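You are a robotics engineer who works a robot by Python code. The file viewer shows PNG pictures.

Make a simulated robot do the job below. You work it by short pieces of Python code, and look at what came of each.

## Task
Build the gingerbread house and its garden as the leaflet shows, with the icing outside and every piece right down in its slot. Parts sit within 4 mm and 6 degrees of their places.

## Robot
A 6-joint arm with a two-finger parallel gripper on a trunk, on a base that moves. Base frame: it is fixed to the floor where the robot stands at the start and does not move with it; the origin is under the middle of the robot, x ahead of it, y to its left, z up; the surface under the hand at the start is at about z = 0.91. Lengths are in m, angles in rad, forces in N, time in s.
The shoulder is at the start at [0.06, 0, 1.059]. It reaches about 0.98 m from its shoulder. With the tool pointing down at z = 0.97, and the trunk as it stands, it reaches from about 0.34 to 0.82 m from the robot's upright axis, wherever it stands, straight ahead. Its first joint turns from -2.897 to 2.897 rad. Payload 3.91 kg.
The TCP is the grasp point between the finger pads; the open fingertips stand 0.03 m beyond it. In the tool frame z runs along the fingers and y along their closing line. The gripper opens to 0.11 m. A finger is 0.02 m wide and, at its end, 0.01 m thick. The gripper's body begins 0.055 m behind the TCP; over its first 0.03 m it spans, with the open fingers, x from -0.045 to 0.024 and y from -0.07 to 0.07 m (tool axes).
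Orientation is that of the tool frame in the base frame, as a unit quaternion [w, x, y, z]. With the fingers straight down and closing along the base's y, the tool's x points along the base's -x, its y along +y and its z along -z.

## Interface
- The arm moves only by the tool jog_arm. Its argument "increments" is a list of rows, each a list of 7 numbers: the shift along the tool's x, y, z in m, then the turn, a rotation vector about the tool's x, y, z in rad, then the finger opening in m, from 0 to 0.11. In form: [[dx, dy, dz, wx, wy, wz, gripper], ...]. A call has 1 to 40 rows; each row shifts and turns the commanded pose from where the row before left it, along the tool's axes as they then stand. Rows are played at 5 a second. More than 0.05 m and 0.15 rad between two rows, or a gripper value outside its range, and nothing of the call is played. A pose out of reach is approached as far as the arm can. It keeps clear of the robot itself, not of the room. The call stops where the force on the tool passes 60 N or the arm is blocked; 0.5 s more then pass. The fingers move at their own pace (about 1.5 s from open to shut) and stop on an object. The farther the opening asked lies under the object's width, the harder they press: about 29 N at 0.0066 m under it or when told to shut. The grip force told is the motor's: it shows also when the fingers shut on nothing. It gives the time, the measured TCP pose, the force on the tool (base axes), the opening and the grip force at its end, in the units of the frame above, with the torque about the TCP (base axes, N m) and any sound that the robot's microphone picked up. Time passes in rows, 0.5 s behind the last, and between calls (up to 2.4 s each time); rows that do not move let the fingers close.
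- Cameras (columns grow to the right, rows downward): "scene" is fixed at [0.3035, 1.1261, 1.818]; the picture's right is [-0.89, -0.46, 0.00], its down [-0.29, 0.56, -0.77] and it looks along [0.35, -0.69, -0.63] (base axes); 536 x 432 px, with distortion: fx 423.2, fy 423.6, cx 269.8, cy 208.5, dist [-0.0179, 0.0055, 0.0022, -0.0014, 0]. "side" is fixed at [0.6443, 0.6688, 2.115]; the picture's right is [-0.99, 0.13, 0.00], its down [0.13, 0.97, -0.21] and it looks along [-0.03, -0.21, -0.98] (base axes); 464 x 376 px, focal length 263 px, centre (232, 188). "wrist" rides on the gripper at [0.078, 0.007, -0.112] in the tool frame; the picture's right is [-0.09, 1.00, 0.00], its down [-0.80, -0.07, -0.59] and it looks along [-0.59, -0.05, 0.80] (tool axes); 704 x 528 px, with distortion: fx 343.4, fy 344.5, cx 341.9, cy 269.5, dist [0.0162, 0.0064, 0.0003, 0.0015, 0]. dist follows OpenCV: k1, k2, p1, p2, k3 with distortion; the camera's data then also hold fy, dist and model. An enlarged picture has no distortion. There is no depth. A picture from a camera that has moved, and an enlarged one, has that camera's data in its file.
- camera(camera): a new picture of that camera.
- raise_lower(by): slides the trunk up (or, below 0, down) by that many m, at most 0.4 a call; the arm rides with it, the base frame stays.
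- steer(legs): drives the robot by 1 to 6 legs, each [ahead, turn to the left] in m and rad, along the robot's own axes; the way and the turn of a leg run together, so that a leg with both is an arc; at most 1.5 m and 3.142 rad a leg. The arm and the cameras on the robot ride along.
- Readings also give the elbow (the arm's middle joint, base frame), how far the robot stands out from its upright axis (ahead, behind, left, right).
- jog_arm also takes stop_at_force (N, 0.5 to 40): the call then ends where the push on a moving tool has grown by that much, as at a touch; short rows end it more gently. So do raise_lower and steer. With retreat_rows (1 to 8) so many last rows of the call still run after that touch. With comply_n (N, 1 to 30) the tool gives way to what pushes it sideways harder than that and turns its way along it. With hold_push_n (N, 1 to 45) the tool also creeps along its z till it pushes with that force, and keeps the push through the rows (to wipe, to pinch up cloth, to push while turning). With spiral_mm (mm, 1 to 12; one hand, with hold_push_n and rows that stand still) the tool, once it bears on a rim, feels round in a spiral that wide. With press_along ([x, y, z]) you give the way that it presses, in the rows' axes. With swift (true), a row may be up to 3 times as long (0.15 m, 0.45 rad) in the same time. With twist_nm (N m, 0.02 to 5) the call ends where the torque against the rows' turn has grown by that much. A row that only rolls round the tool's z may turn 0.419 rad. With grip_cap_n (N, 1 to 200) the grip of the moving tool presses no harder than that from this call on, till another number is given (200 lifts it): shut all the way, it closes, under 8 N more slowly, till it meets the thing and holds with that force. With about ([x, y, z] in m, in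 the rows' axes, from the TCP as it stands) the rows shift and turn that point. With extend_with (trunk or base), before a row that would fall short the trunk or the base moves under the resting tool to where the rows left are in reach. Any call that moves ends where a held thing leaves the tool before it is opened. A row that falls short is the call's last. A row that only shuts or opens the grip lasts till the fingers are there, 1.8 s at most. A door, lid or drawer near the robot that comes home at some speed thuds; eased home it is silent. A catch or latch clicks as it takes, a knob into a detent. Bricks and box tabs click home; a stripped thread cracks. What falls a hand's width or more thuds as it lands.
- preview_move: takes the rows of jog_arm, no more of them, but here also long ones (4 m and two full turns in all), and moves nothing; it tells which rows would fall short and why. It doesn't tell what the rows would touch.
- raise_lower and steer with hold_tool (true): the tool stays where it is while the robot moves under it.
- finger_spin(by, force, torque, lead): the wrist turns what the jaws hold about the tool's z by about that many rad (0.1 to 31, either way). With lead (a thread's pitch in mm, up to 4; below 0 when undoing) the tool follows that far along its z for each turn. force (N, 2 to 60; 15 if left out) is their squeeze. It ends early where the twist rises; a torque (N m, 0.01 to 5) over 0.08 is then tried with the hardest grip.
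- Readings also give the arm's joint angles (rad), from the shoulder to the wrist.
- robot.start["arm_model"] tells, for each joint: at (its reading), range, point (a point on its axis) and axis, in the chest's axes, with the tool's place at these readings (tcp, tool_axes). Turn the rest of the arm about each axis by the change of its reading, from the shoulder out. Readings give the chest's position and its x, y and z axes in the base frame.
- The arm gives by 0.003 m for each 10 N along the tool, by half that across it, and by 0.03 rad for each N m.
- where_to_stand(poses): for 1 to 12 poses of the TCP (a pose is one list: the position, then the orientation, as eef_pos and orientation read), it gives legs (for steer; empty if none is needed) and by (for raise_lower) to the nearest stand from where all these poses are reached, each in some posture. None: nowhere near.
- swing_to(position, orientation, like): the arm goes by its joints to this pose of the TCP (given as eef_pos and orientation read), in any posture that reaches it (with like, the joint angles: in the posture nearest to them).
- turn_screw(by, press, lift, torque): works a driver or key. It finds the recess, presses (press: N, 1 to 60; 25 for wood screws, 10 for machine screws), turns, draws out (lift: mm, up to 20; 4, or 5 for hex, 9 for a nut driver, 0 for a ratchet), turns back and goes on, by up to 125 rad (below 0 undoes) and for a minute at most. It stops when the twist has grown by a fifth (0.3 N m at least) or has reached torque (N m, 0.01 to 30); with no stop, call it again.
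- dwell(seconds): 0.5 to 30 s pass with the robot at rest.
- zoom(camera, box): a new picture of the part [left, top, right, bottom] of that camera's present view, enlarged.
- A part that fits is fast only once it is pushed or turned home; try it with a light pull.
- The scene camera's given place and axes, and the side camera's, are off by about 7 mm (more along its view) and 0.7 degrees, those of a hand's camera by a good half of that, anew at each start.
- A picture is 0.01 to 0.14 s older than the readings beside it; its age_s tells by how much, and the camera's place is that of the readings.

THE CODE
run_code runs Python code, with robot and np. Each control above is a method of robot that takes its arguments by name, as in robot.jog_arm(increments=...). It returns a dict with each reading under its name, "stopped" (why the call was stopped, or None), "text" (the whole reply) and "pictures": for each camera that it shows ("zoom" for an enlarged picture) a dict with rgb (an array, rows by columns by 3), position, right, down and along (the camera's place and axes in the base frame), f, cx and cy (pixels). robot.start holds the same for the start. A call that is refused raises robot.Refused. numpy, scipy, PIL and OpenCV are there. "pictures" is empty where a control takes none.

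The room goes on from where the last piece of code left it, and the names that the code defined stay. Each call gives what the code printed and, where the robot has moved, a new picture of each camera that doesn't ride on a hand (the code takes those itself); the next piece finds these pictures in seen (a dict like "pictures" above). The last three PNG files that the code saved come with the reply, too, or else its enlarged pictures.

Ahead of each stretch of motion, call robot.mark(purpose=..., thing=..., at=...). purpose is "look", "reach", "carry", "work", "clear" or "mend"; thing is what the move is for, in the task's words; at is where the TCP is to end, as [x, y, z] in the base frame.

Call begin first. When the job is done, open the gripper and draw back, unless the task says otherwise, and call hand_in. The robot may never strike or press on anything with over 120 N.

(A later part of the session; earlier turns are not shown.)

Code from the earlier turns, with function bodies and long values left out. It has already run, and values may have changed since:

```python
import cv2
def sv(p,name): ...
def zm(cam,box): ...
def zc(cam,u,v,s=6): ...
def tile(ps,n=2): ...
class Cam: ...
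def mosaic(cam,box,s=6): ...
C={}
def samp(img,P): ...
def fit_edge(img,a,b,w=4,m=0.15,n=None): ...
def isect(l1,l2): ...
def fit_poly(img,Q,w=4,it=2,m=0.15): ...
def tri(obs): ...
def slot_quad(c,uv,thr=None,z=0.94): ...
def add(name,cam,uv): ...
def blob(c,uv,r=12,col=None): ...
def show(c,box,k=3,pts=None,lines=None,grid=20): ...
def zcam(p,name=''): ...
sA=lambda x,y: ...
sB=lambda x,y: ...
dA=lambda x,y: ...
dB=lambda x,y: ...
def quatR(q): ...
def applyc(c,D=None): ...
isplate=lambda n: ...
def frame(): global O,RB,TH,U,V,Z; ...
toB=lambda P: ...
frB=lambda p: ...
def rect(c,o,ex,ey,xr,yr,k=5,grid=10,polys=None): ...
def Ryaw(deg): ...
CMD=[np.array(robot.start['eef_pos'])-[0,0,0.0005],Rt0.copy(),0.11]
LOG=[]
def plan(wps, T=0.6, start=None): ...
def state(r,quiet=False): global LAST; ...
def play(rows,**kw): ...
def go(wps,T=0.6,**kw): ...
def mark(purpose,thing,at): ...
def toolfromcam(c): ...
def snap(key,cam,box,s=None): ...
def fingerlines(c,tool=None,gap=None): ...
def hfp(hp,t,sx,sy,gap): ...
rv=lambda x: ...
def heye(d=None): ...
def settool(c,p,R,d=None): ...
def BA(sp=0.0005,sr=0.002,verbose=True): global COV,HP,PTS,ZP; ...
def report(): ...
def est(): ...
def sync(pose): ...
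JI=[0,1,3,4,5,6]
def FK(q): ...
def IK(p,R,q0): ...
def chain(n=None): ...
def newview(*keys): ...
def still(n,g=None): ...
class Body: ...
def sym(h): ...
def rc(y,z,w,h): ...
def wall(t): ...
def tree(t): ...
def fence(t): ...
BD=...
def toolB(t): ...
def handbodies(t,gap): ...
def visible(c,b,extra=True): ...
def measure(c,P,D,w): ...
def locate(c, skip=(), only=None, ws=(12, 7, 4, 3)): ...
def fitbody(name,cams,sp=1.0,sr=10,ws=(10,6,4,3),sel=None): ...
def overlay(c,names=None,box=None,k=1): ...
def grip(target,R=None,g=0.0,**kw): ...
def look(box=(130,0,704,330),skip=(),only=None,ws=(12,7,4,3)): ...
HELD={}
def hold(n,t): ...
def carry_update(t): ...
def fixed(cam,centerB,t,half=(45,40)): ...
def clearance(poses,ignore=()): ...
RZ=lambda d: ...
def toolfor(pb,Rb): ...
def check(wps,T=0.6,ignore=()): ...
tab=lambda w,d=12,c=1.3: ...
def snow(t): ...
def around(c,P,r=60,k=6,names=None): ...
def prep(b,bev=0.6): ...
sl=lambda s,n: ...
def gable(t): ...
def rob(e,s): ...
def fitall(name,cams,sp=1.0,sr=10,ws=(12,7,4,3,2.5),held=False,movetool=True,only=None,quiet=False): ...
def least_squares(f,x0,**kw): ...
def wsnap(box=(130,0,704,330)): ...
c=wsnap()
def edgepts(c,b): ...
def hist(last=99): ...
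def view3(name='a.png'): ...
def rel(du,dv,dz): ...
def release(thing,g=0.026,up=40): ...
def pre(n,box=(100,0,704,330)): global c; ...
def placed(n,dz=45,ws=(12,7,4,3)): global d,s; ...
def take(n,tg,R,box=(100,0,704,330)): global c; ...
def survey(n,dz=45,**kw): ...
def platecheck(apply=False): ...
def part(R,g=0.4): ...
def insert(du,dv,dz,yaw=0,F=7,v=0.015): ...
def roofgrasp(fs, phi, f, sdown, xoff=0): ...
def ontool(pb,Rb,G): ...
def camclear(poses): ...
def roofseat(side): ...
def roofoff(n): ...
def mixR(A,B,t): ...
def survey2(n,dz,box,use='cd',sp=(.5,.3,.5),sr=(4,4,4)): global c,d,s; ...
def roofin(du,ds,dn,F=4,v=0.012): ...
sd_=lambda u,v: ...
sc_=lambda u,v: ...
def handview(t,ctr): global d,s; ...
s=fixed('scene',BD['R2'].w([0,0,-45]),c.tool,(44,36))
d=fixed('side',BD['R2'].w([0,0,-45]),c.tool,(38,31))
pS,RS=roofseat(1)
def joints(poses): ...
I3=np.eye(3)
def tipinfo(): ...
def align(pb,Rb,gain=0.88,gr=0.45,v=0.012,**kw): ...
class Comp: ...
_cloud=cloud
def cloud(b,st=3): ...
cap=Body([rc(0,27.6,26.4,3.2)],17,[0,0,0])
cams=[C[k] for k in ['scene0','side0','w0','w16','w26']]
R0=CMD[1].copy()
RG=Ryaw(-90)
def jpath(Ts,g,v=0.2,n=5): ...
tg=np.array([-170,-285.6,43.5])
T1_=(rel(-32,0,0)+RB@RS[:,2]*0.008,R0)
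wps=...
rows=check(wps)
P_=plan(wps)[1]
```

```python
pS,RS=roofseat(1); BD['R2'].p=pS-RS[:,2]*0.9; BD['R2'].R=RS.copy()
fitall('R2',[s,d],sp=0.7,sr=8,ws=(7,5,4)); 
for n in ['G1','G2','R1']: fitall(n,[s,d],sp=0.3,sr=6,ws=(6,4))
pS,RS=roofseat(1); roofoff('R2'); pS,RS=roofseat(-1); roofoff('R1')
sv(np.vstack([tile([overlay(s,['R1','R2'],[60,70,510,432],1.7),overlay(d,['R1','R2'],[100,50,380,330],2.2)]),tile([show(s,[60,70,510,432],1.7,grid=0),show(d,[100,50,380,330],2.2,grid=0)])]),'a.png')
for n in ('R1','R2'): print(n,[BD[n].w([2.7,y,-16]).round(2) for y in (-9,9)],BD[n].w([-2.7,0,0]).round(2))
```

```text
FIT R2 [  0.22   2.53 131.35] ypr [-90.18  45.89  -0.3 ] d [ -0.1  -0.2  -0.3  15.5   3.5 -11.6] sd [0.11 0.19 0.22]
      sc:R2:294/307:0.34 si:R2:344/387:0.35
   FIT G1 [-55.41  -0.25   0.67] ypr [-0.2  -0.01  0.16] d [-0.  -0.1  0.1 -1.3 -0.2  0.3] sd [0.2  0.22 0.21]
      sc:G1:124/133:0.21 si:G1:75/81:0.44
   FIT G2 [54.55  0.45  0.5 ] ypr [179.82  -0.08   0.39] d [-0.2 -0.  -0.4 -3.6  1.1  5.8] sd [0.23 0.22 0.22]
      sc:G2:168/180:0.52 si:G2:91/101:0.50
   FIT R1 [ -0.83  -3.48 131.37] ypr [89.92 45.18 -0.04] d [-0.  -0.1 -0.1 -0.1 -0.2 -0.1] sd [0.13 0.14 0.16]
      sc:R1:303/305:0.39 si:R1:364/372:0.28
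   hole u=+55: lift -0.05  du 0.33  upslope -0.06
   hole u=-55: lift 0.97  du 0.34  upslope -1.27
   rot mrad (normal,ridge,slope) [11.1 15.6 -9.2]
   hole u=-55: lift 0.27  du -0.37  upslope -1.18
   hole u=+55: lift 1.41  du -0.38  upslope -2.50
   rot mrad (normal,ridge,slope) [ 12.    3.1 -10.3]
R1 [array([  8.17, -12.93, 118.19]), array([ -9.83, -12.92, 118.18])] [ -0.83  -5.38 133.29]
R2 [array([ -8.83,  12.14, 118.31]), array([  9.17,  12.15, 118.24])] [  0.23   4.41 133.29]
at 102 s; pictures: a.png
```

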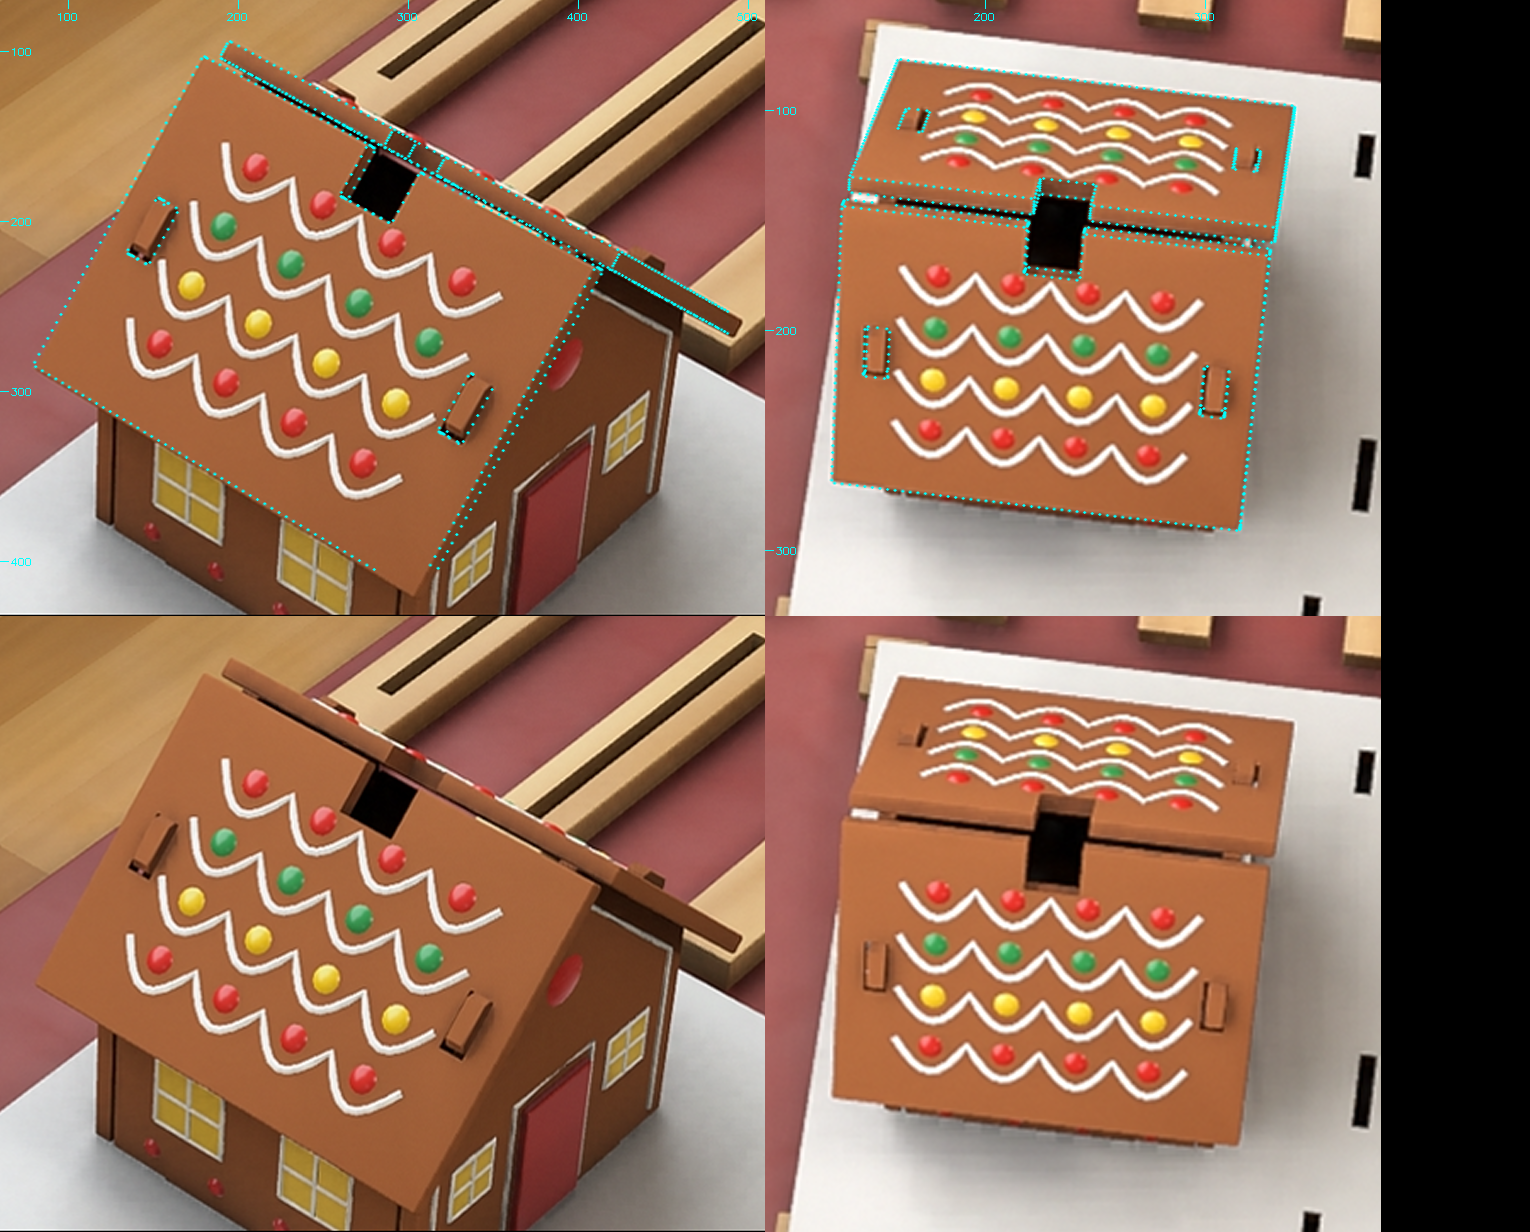

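```python
cap=Body([rc(0,28.5,26.4,3.2)],17,[0,0,0]); cap.P=cap.P[:0]; cap.D=cap.D[:0]
p_=BD['CH'].p; BD['CH']=Comp([Body([rc(0,13.5,24,27)],15.5,[0,0,0]),Body([rc(0,-12,21.4,24)],8,[0,0,0]),cap],p_)
take('CH',[-169.5,-285.5,45],part(Ryaw(-90),0.3)); H0=dict(HELD)
pH,RH=toolfor([-0.3,-0.4,133.3+24+8],I3)
wps=[(rel(0,0,20),None,0,0.05),(frB([-165,-275,150]),None,0,0.18),(frB([-60,-110,240]),RH,0,0.2),(pH+[0,0,0.03],RH,0,0.16),(pH,RH,0,0.06)]
rows=check(wps)
```

```text
t 103.0 B [-170.89 -283.59   46.15] err [-1.39  1.91  1.15] rot mrad [-2.1 -0.6 -0.3] F [0.8 0.4 1.7] M [-0.   -0.03  0.01] gap 0.0328 29.5 stopped None
    {'mean force': [0.27, -0.29, 0.45], "joints allow a turn about the tool's z of": [1.047, -4.887]}
   est [-170.91 -283.93   45.87] vs cmd [-1.41  1.57  0.87] [-1.1 -1.5 -0.2]  cam-read [-0.03 -0.69 -0.56] [ 1.9 -1.8  0.1]
   tool [-170.54 -284.61   44.99] d [ 0.37 -0.68 -0.88] [ 0.1 -0.3 -0.8] vs cmd [-1.04  0.89 -0.01] [-1.1 -1.8 -1. ]
   FIT CH [-170.13 -285.96    6.43] ypr [ 0.03 -0.08  0.  ] d [-0.3 -0.1  0.1  0.  -1.4  0.5] sd [0.15 0.19 0.24]
      wr:S:132/179:1.39 wr:F1:22/33:1.90 wr:CH:28/29:1.85
   held CH [-1.24  0.3  38.56] normal [0.0006 1.     0.0017] up [-0.0031  0.0017 -1.    ]
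20 rows; clear: 1rk4/20rk4 0rk4/25rk4 4rk4/36rk4 25rk4/56S 53rk4/- 59S/- -/- -/- -/- -/- -/- -/- -/- 53R1/- 39R1/- 33R1/- 25R2/56R2 16R2/47R2 10R2/41R2 8R2/39R2
every row is in reach
at 103 s; pictures: scene, side, a.png
```

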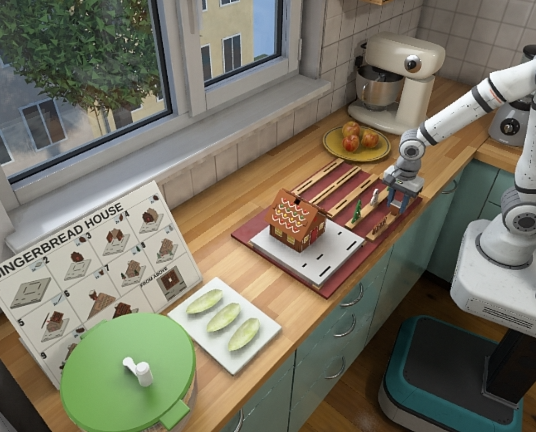

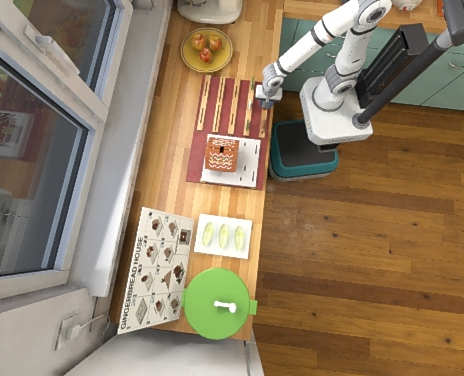

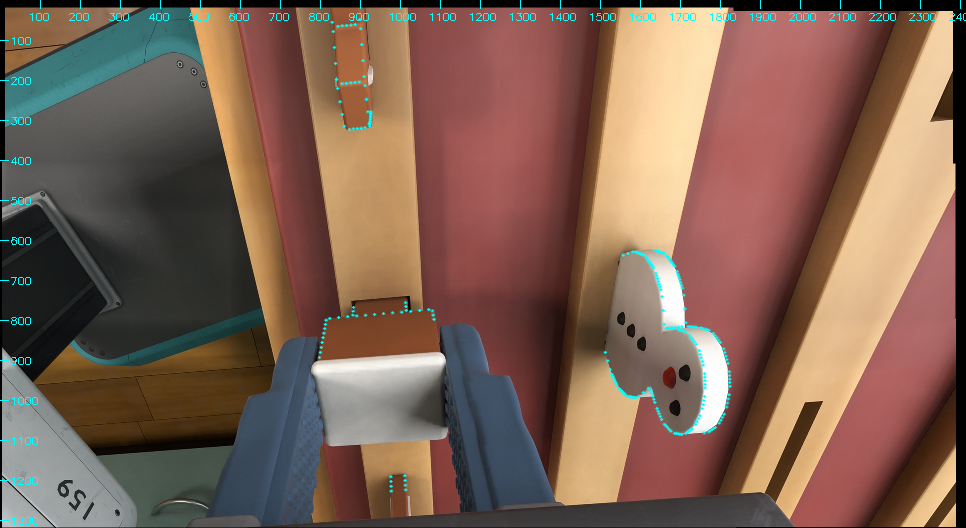

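```python
mark('carry','chimney',toolfor([-0.3,-0.4,133.5],I3)[0])
play(rows+still(1))
survey2('CH',-25,(60,0,664,330),use='csd',sp=(.6,.4,.6),sr=(5,8,4))
uv=c.proj(frB(BD['CH'].w([0,10,-24]))).astype(int)
sv(tile([show(c,[uv[0]-200,uv[1]-200,uv[0]+200,uv[1]+200],1.8,grid=0),around(s,BD['CH'].w([0,0,-20]),60,6)]),'b.png')
```

```text
t 107.5 B [ -0.87   2.95 201.55] err [-0.21  2.   -2.31] rot mrad [0.3 1.3 1.2] F [0.2 0.  0.3] M [-0.03 -0.01  0.03] gap 0.0328 28.9 stopped None
    {"joints allow a turn about the tool's z of": [0.698, -5.236]}
   est [ -0.78   3.16 201.9 ] vs cmd [-0.12  2.21 -1.95] [-0.4  0.4  1.2]  cam-read [0.18 0.42 0.71] [-1.4 -1.9  0. ]
   tool [ -0.9    3.29 202.21] d [-0.12  0.12  0.3 ] [-1.5 -0.   0.1] vs cmd [-0.24  2.33 -1.65] [-2.   0.3  1.3]
   FIT CH [ -0.36   1.85 163.57] ypr [ 0.09 -0.26  0.01] d [-0.   0.1  0.1 -4.9  2.1 -0.3] sd [0.2  0.11 0.27]
   in hand [-1.24  0.48 38.64] normal [ 0.0009  1.     -0.0032] up [-0.0052 -0.0032 -1.    ]
      wr:plate:264/264:0.49 wr:G1:37/54:1.44 wr:G2:33/77:0.58 wr:R1:149/151:0.78 wr:R2:270/319:0.38 wr:F1:79/79:1.21 wr:CH:43/47:0.83 sc:CH:60/61:0.35 si:CH:44/50:0.49
at 108 s; pictures: scene, side, a.png, b.png
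```

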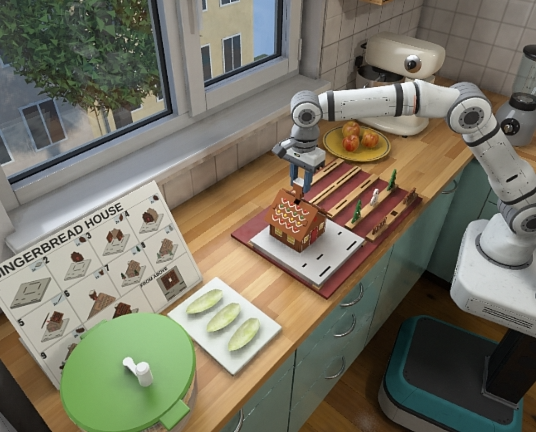

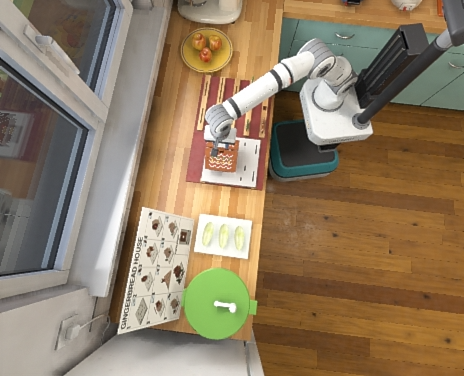

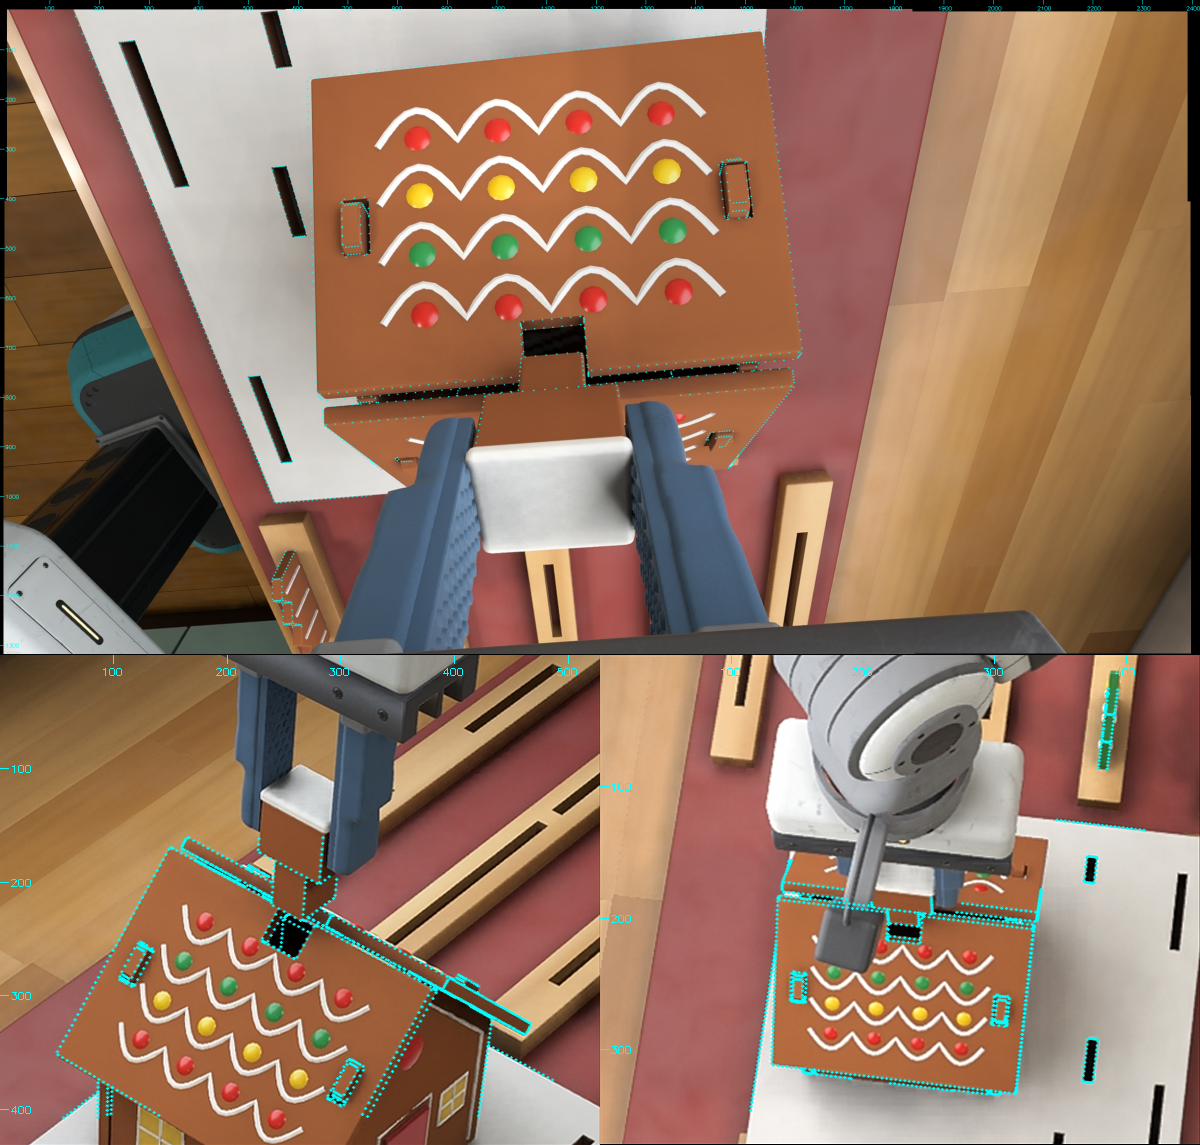

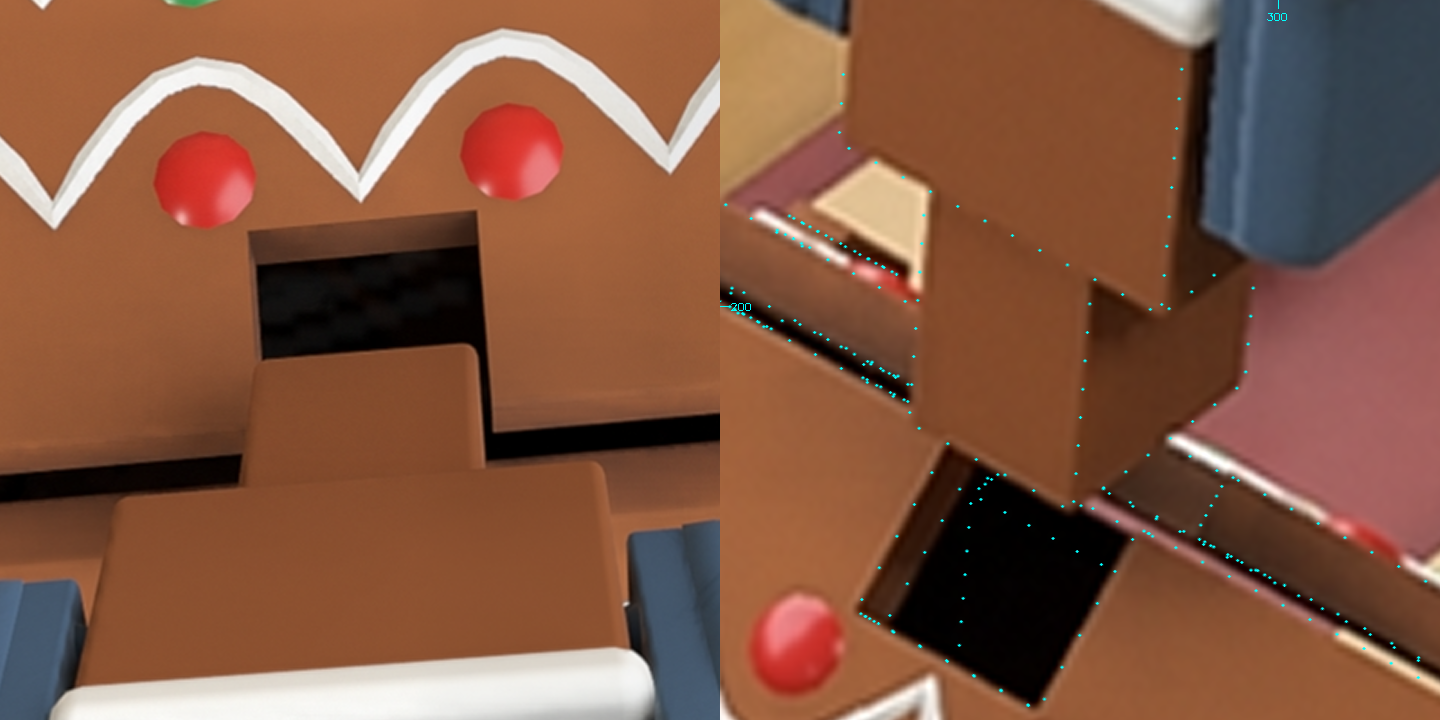

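```python
for n in ('R1','R2'):
    fitall(n,[c,s,d],sp=0.3,sr=4,ws=(6,4,3),movetool=False); print(n,[BD[n].w([2.7,y,-16]).round(2) for y in (-9,9)])
hole=np.mean([BD[n].w([2.7,0,-16]) for n in ('R1','R2')],0); print(hole)
H0=dict(HELD)
align([hole[0]-0.1,hole[1],159.2],I3,gain=0.85,gr=0.3)
survey2('CH',-25,(60,0,664,330),use='csd',sp=(.3,.2,.3),sr=(3,4,3)); print('peg tip',BD['CH'].w([0,0,-24]))
```

```text
FIT R1 [ -0.88  -3.15 131.69] ypr [89.98 45.11 -0.16] d [-0.   0.3  0.3  1.3 -1.4  2.4] sd [0.12 0.1  0.16]
      wr:R1:138/153:0.81 sc:R1:269/278:0.52 si:R1:111/112:0.25
R1 [array([  8.16, -12.56, 118.5 ]), array([ -9.84, -12.59, 118.47])]
   FIT R2 [  0.24   2.45 131.15] ypr [-90.11  45.95  -0.18] d [ 0.  -0.1 -0.2  1.  -1.5 -0.4] sd [0.06 0.07 0.11]
      wr:R2:285/314:0.45 sc:R2:240/248:0.31 si:R2:347/375:0.33
R2 [array([ -8.79,  12.07, 118.1 ]), array([  9.21,  12.07, 118.07])]
[ -0.3148  -0.2547 118.2857]
t 108.4 B [ -2.02   1.83 199.85] err [-1.14  0.33  1.35] rot mrad [ 1.1 -2.   0.4] F [-0.5  0.3 -1.3] M [-0.03 -0.01  0.03] gap 0.0328 28.6 stopped None
    {"joints allow a turn about the tool's z of": [0.698, -5.236]}
   est [ -1.9    2.23 199.77] vs cmd [-1.02  0.74  1.27] [ 1.5 -1.6  0. ]  cam-read [ 0.25  0.81 -0.16] [ 0.9  0.7 -0.7]
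   tool [ -2.24   2.03 199.12] d [-0.34 -0.21 -0.65] [-1.4  0.1  0.3] vs cmd [-1.36  0.53  0.62] [ 0.1 -1.6  0.4]
   FIT CH [ -1.64   0.57 160.42] ypr [ 0.09 -0.34  0.02] d [-0.   0.   0.1 -1.1  0.2 -0.1] sd [0.14 0.09 0.21]
   in hand [-1.27  0.54 38.7 ] normal [ 0.001   1.     -0.0044] up [-0.0054 -0.0044 -1.    ]
      wr:plate:258/258:0.56 wr:G1:35/53:1.53 wr:G2:34/77:0.87 wr:R1:135/154:0.90 wr:R2:278/317:0.46 wr:F1:79/79:1.20 wr:CH:47/52:0.92 sc:CH:58/60:0.32 si:CH:48/55:0.47
peg tip [ -1.502    0.5772 136.4226]
at 108 s; pictures: scene, side, a.png
```

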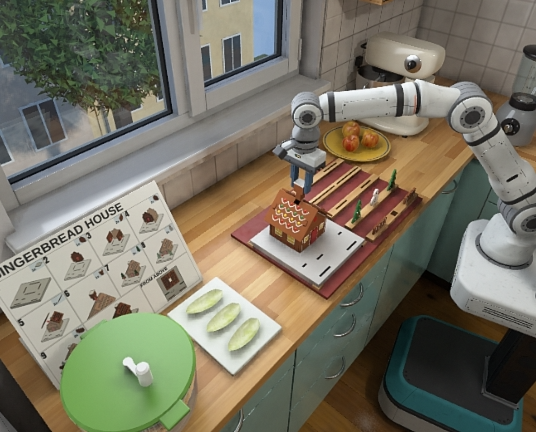

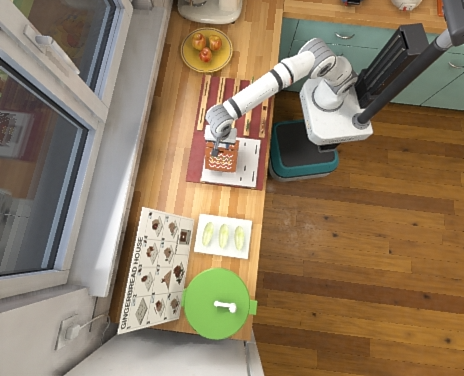

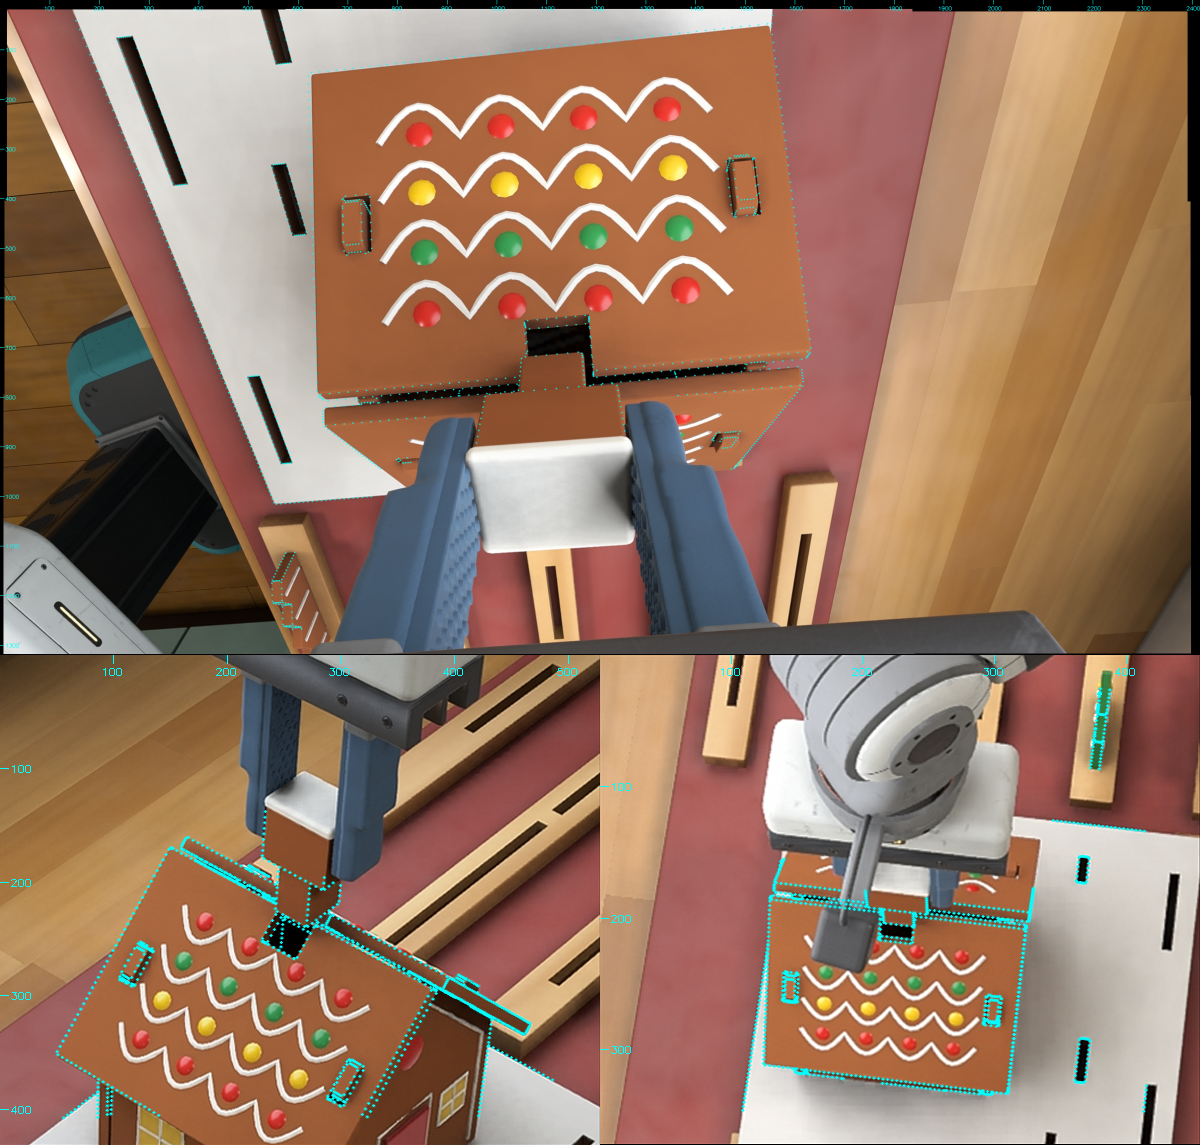

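```python
go([(rel(0.9,-0.4,-1.8),None,None,0.012)],T=0.1,stop_at_force=3)
survey2('CH',-25,(60,0,664,330),use='csd',sp=(.3,.2,.3),sr=(3,4,3)); print('peg tip',BD['CH'].w([0,0,-24]))
```

```text
t 109.3 B [  0.17   0.12 196.15] err [ 1.51 -1.51 -1.17] rot mrad [2.2 1.2 0. ] F [ 0.3 -0.4 -0.4] M [ 0.01 -0.01  0.03] gap 0.0328 28.8 stopped None
    {"joints allow a turn about the tool's z of": [0.698, -5.236]}
   est [  0.37   0.43 196.23] vs cmd [ 1.72 -1.19 -1.09] [1.2 0.3 0. ]  cam-read [0.41 0.62 0.16] [-2.  -1.8  0. ]
   tool [  0.34   1.28 196.32] d [-0.03  0.85  0.09] [-1.5 -0.3  0.1] vs cmd [ 1.68 -0.35 -1.  ] [-0.4 -0.1  0.1]
   FIT CH [  0.96  -0.22 157.72] ypr [ 0.07 -0.37  0.06] d [-0.1  0.  -0.  -1.6  1.3  0.4] sd [0.13 0.08 0.2 ]
   in hand [-1.29  0.56 38.61] normal [ 0.0006  1.     -0.0049] up [-0.0065 -0.0049 -1.    ]
      wr:plate:261/261:0.48 wr:G1:36/55:1.34 wr:G2:38/75:0.99 wr:R1:134/156:0.73 wr:R2:283/324:0.46 wr:F1:78/79:1.25 wr:CH:50/53:0.71 sc:CH:67/67:0.41 si:CH:51/57:0.34
peg tip [  1.1154  -0.1935 133.7193]
at 109 s; pictures: scene, side, a.png
```

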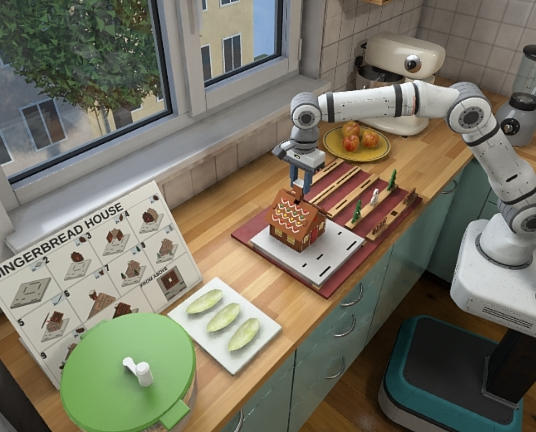

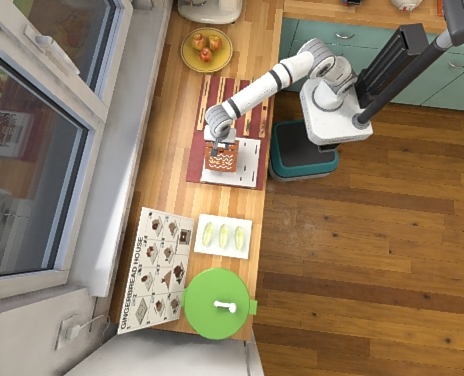

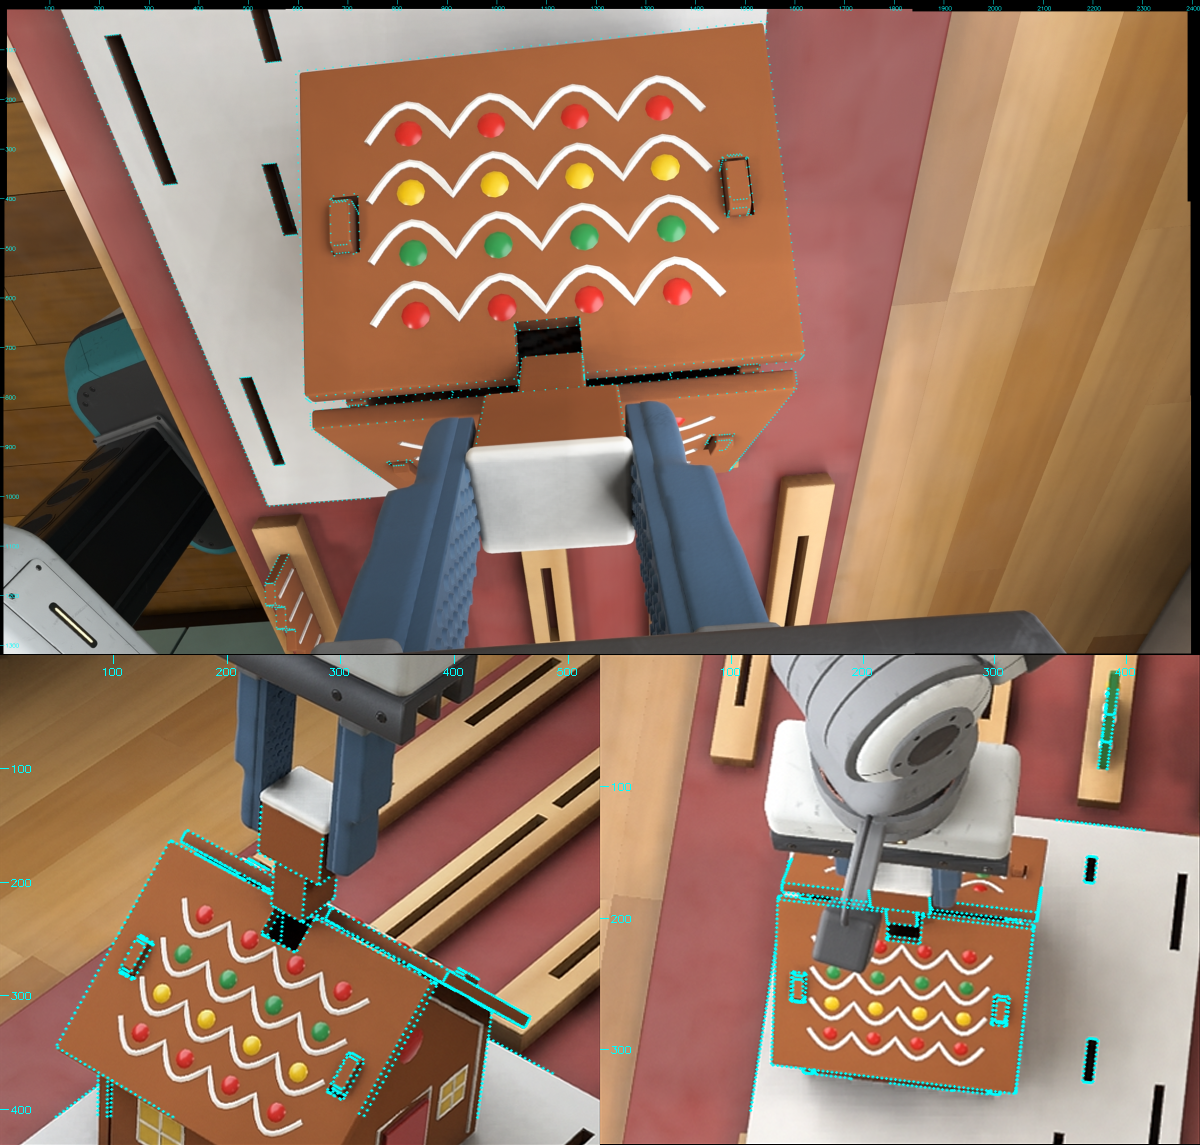

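```python
Wv={}
for k,cc in C.items():
    if k[0]=='w' and hasattr(cc,'log'): Wv[cc.log]=cc
logs=sorted(Wv)
for a,b in zip(logs[:-1],logs[1:]):
    p,R=Wv[a].tool; st=False; q=IK(p,R,np.array(LOG[a-1][2]['joint angles'])[JI]); qa=q.copy(); ps=[(p,R)]
    for rows_,kw,r in LOG[a:b]:
        st|=bool(r['stopped'])
        for w in rows_:
            p=p+R@np.array(w[:3]); R=R@rv(w[3:6])
            if np.abs(w[:6]).sum()>0: ps.append((p,R))
    qr=np.array(LOG[b-1][2]['joint angles'])[JI]; qc=IK(p,R,qr); qb=IK(*Wv[b].tool,qr); ql=IK(*ps[max(0,len(ps)-4)],qr)
    print(f'{a:2d}->{b:2d}','S' if st else ' ','BIG' if np.abs(qc-qa).max()>0.2 else '   ','last',np.round((qc-ql)*1000).astype(int).tolist(),'extra',np.round((qb-qc)*1000,1).tolist(),'pos',((Wv[b].tool[0]-p)@RB*1000).round(1).tolist(),LOG[b-1][2]['chest position'][2])
```

```text
1-> 2       last [0, 17, 41, -2, -59, -1] extra [-2.1, -4.5, 10.7, -0.9, -4.8, 1.1] pos [-2.4, 1.0, -1.1] 1.0581
 2-> 3       last [4, 4, -7, 3, 5, -2] extra [-1.5, -0.4, 2.7, -3.3, -4.9, -0.1] pos [0.2, 0.3, -0.7] 1.0581
 3-> 4       last [0, 2, -4, 1, 1, 1] extra [1.3, 3.1, -4.2, 2.6, 4.9, -2.4] pos [0.3, -0.3, -0.4] 1.0581
 4-> 5   BIG last [-1, 7, 40, 0, -47, 20] extra [-2.1, 10.5, -22.8, -4.0, 11.7, 4.6] pos [2.1, 2.4, 1.4] 1.0581
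 5-> 6       last [3, -13, 39, 4, -30, -5] extra [0.0, -6.7, 13.0, -2.9, -9.5, 1.2] pos [-0.7, -1.3, -0.3] 1.0581
 6-> 7 S     last [0, 2, 12, 0, -14, 0] extra [0.6, -6.3, -25.7, -1.9, 33.1, -0.8] pos [-0.0, -1.0, 13.8] 1.0581
 7-> 8       last [-1, 3, -5, 0, 2, 1] extra [-0.7, 2.1, -3.0, 0.4, 1.8, 1.0] pos [-0.0, 0.7, -0.3] 1.0581
 8-> 9 S     last [0, 3, 15, 0, -18, 0] extra [0.1, 1.1, -10.2, 1.7, 9.3, -0.3] pos [0.3, 0.6, 3.1] 1.058
 9->11   BIG last [0, 27, 24, 0, -52, 0] extra [2.7, 1.1, -2.3, 0.3, 1.5, -5.7] pos [1.0, -1.0, 0.2] 1.0581
11->12       last [-2, -1, 2, 0, -1, 5] extra [-0.8, -1.1, 0.9, 0.4, -0.9, -1.8] pos [-0.3, 0.4, 0.3] 1.0581
12->13   BIG last [1, 17, 14, 0, -30, -20] extra [4.4, -2.3, 2.9, 8.7, 1.1, -3.3] pos [-0.3, -1.5, 0.4] 1.0581
13->14       last [-1, 9, -6, -8, -6, 3] extra [1.2, -3.0, 4.7, 1.2, -9.1, -7.4] pos [0.6, -0.2, 0.2] 1.0581
14->15       last [0, 8, 9, 0, -17, 0] extra [-2.6, -1.9, -4.5, -5.8, 9.8, 10.4] pos [-0.6, 0.2, 2.6] 1.0581
15->17   BIG last [0, 27, 22, 0, -50, -2] extra [-2.0, 7.5, -1.3, -0.0, -1.9, -0.6] pos [0.5, 1.0, -3.1] 1.0581
17->18       last [2, -2, 2, 0, -2, -1] extra [0.8, -1.9, -0.2, -1.0, 2.5, -0.3] pos [-0.3, -0.6, 0.9] 1.0581
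18->19   BIG last [2, 16, 17, 0, -33, -2] extra [-1.9, 2.9, -6.0, -4.3, 1.9, 1.4] pos [0.6, 1.2, 0.3] 1.0581
19->20       last [4, 7, 0, 1, -6, -2] extra [0.3, -0.1, 1.7, 0.3, -3.2, -2.6] pos [0.2, 0.0, -0.5] 1.0581
20->21       last [0, 6, 10, 0, -15, 0] extra [-0.3, -6.7, 5.4, 0.4, -2.2, 3.6] pos [-0.8, -0.4, 2.5] 1.0582
21->23   BIG last [0, 10, 34, 0, -44, 0] extra [-2.6, 10.3, -14.1, -6.4, 12.7, 6.9] pos [1.2, 0.8, -1.5] 1.0581
23->24       last [1, -6, 11, 3, -9, -2] extra [2.3, -1.5, 5.4, 2.1, -6.3, -1.6] pos [0.1, -1.1, -1.0] 1.0581
24->25   BIG last [3, 15, 20, 0, -35, -3] extra [-0.1, 1.7, -5.7, 0.0, 7.1, 2.0] pos [0.2, 0.3, 1.0] 1.0581
25->26       last [4, 9, -2, 0, -8, -5] extra [-1.0, 0.6, 0.0, -0.6, -0.8, 2.8] pos [-0.2, 0.5, -0.4] 1.0581
26->27       last [0, 6, 12, 0, -18, 0] extra [-1.2, -5.3, 0.6, -0.5, 2.8, -3.1] pos [-1.0, -0.1, 2.9] 1.0582
27->29   BIG last [10, 10, 37, -6, -48, 7] extra [2.9, 3.7, 4.8, 3.8, -11.1, 0.9] pos [0.5, -0.6, -4.3] 1.0581
29->30       last [-1, -1, 2, -2, -1, 1] extra [0.2, -1.8, 0.1, 0.2, -0.3, -8.8] pos [0.1, -0.0, 1.0] 1.0581
30->31   BIG last [-10, 31, -28, 4, 4, 9] extra [0.3, 5.3, -1.4, -3.1, 2.7, 9.0] pos [0.5, -0.3, -2.1] 1.0581
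31->32       last [-4, 9, -11, 1, 3, -2] extra [-1.9, -1.8, 0.9, -2.0, -2.4, -1.8] pos [-0.3, 0.9, 0.8] 1.0581
32->33       last [-4, 14, -13, 2, 2, 3] extra [1.4, -4.1, 6.5, -0.2, -2.4, 0.9] pos [-0.1, -1.6, 0.4] 1.0582
33->35   BIG last [0, 19, 15, 7, -32, -14] extra [-3.9, -2.6, 8.3, 0.9, 0.7, 0.2] pos [-3.0, 2.8, -1.1] 1.0581
35->36       last [2, 2, -5, -2, 2, 1] extra [5.0, -3.0, 2.3, 3.5, 0.9, 4.9] pos [-0.8, -1.9, 1.1] 1.0581
36->37       last [-2, 2, -3, 0, 1, 1] extra [-2.3, 2.7, 1.2, -0.7, -4.9, -0.2] pos [0.4, 0.9, -2.0] 1.0581
37->38       last [0, 0, 0, 0, 0, 0] extra [0.7, 1.0, -3.8, -0.8, 5.4, -6.2] pos [0.3, -0.3, 0.7] 1.0581
38->39       last [0, -16, -13, -6, 27, 12] extra [-2.0, 1.6, -4.0, -2.8, 0.4, 3.5] pos [1.2, 0.4, 0.3] 1.0581
39->40   BIG last [17, 1, 32, 104, 4, -120] extra [-2.7, 3.5, -1.1, 6.9, -7.9, -9.2] pos [0.7, 0.9, -1.4] 1.0581
40->41       last [9, 0, 14, 40, 6, -47] extra [3.1, -0.5, -3.0, -5.4, 8.5, 6.6] pos [0.5, 0.2, 1.6] 1.0581
41->42       last [6, 1, 11, 34, 4, -40] extra [3.1, -3.3, 4.7, 9.3, 5.1, -12.6] pos [-0.6, -1.5, 0.5] 1.0581
42->44   BIG last [0, 41, 23, 0, -64, 0] extra [-0.8, -2.3, -1.8, -5.1, 4.9, 13.3] pos [0.2, -0.4, 1.3] 1.0581
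44->45       last [-2, -4, 7, 2, -3, 1] extra [-4.6, -1.9, 2.5, -2.6, -1.8, 7.6] pos [-1.0, 0.9, -0.0] 1.0581
45->46   BIG last [0, 3, 40, 0, -43, 1] extra [-3.5, 5.4, -4.8, -1.3, 0.9, 2.3] pos [-0.2, 2.3, -1.6] 1.0581
46->47       last [2, -2, 14, 1, -11, -2] extra [-2.3, -3.1, 3.6, -1.0, -1.8, 2.1] pos [-1.4, 0.5, 0.6] 1.0581
47->48       last [1, 2, 2, 0, -4, -1] extra [2.0, 3.6, -3.5, -0.3, 0.1, -2.1] pos [1.7, -0.3, -1.0] 1.0581
at 109 s; pictures: none, as the robot has not moved
```

```python
insert(-0.8,0,25.2,F=3.5,v=0.016)
survey2('CH',-15,(60,0,664,330),use='csd',sp=(.3,.2,.3),sr=(3,4,3)); print('peg tip',BD['CH'].w([0,0,-24]))
```

```text
t 112.1 B [ -1.02   0.74 172.55] err [-0.56 -0.54  1.43] rot mrad [ 2.5  1.2 -0.1] F [0.1 0.2 1.3] M [-0.01  0.02  0.03] gap 0.0328 28.6 stopped stopped in row 10: the force on the tool changed by as much as was asked; the commanded pose now lies on the row's line, as far along as the tool got
    {"joints allow a turn about the tool's z of": [0.698, -5.236], 'stopped in row 10': "the force on the tool changed by as much as was asked; the commanded pose now lies on the row's line, as far along as the tool got"}
   est [ -1.05   0.22 172.65] vs cmd [-0.02 -0.53  0.1 ] [ 0.1 -0.  -0.2]  cam-read [-0.05 -1.05  0.21] [ 0.1 -0.1 -0.4]
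   tool [ -1.05   0.08 172.92] d [-0.01 -0.14  0.27] [-2.1  1.7  0.4] vs cmd [-0.03 -0.66  0.37] [-2.   1.6  0.1]
   FIT CH [ -0.95  -1.49 134.29] ypr [ 0.12 -0.1  -0.  ] d [-0.1 -0.3 -0.   0.2 -0.5 -0.4] sd [0.16 0.1  0.24]
   in hand [-1.39  0.15 38.63] normal [ 0.0013  1.     -0.003 ] up [-0.0047 -0.003  -1.    ]
      wr:plate:248/248:0.71 wr:G1:29/48:1.32 wr:G2:33/77:0.86 wr:R1:121/129:0.84 wr:R2:203/268:0.38 wr:F1:31/31:0.68 wr:CH:35/45:0.98 sc:CH:34/35:0.36 si:CH:38/45:0.34
peg tip [ -0.9064  -1.4938 110.2926]
at 112 s; pictures: scene, side, a.png
```

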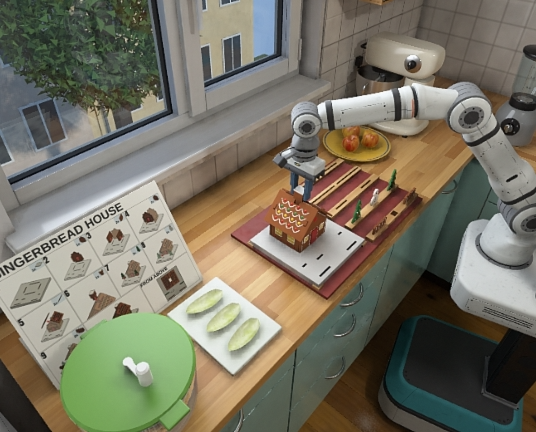

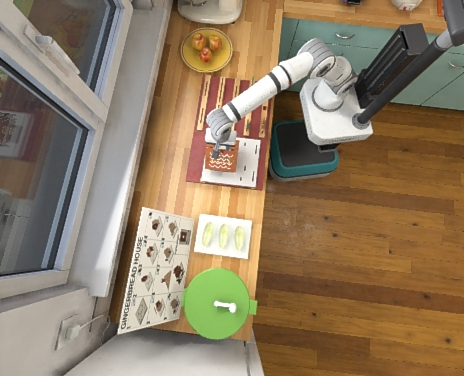

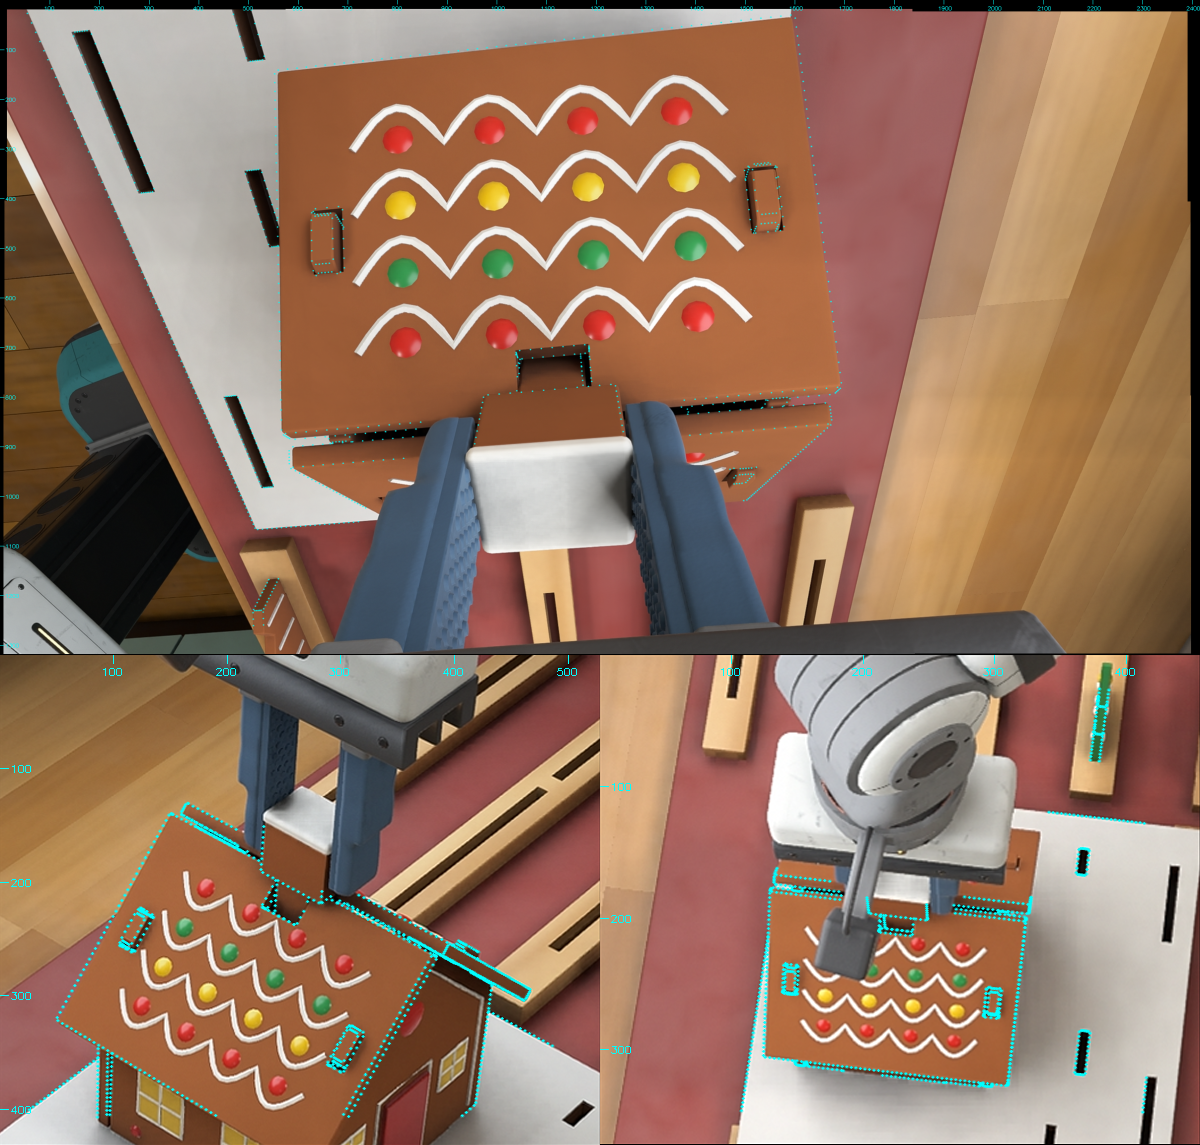

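```python
release('chimney',g=0.046); sync(est())
tg=[-95,-178,69]
wps=[(rel(0,0,40),None,0.046,0.12),(frB([-60,-90,205]),Ryaw(-90),0.035,0.2),(frB([-95,-178,150]),None,0.026,0.2),(frB([-95,-178,92]),None,None,0.14),(frB(tg),None,0.018,0.06)]
rows=check(wps); camclear(plan(wps)[1])
```

```text
t 112.9 B [ -1.96  -0.01 171.65] err [-0.91 -0.09 -1.27] rot mrad [ 2.  -1.6 -0.1] F [ 0.1  0.2 -0.4] M [-0.02 -0.01  0.02] gap 0.0459 0.1 stopped None
    {'mean force': [0.03, -0.28, 0.57], "joints allow a turn about the tool's z of": [0.698, -5.236]}
   est [ -1.66  -0.03 171.57] vs cmd [-0.61 -0.11 -1.35] [ 1.8 -1.5  0. ]  cam-read [ 0.61 -0.03 -0.15] [-0.4  0.3  0.3]
15 rows; clear: /5CH /4CH /4CH /13CH /32CH /- /- /- /46T1 /25T1 /9T1 /8T1 /7T1 /6T1 /5T1
every row is in reach
cam clear 71.0
at 113 s; pictures: scene, side
```

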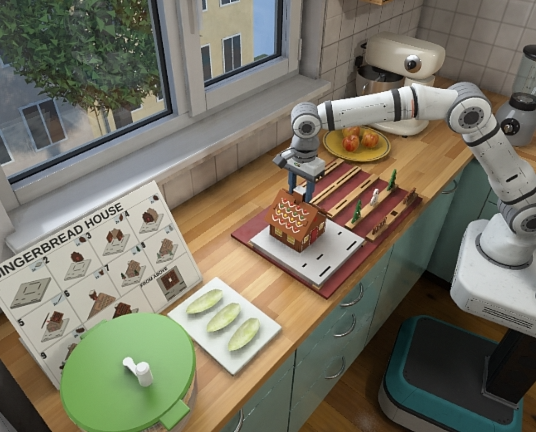

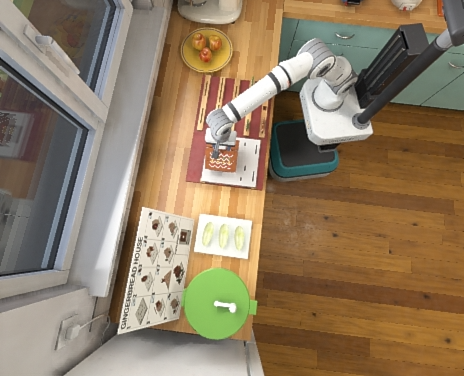

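```python
wps[0]=(rel(0,0,45),None,0.052,0.1)
rows=check(wps)
mark('reach','left tree',frB(tg)); play(rows+still(1,0.018))
pre('T1',box=(40,0,644,330)); placed('CH',-10,ws=(10,6,4))
```

```text
15 rows; clear: /5CH /6CH /7CH /15CH /24CH /49CH /- /- /52T1 /29T1 /11T1 /8T1 /7T1 /6T1 /5T1
every row is in reach
t 116.5 B [ -93.19 -178.96   71.35] err [ 1.81 -0.96  2.35] rot mrad [-0.  -0.   2.2] F [ 0.5  0.6 -0.1] M [-0.02  0.    0.01] gap 0.019 0.0 stopped None
    {"joints allow a turn about the tool's z of": [0.873, -5.061]}
   est [ -92.9  -178.92   70.97] vs cmd [ 2.1  -0.92  1.97] [-0.3  0.7  2. ]  cam-read [ 0.58  0.08 -0.75] [-0.5  1.4 -0.3]
   tool [ -93.52 -178.55   70.54] d [-0.62  0.36 -0.43] [-0.1 -0.2 -0.2] vs cmd [ 1.48 -0.55  1.54] [-0.4  0.5  1.8]
      wr:plate:89/92:0.05 wr:T1:35/74:0.96 wr:S:19/20:1.23 wr:F1:109/139:0.68
   FIT CH [ -1.03  -1.63 134.01] ypr [ 0.36 -0.33 -0.32] d [-0.1 -0.1 -0.3 -5.5 -4.1  4.2] sd [0.19 0.26 0.34]
      sc:CH:54/55:0.10 si:CH:48/54:0.18
at 117 s; pictures: scene, side, a.png, b.png
```

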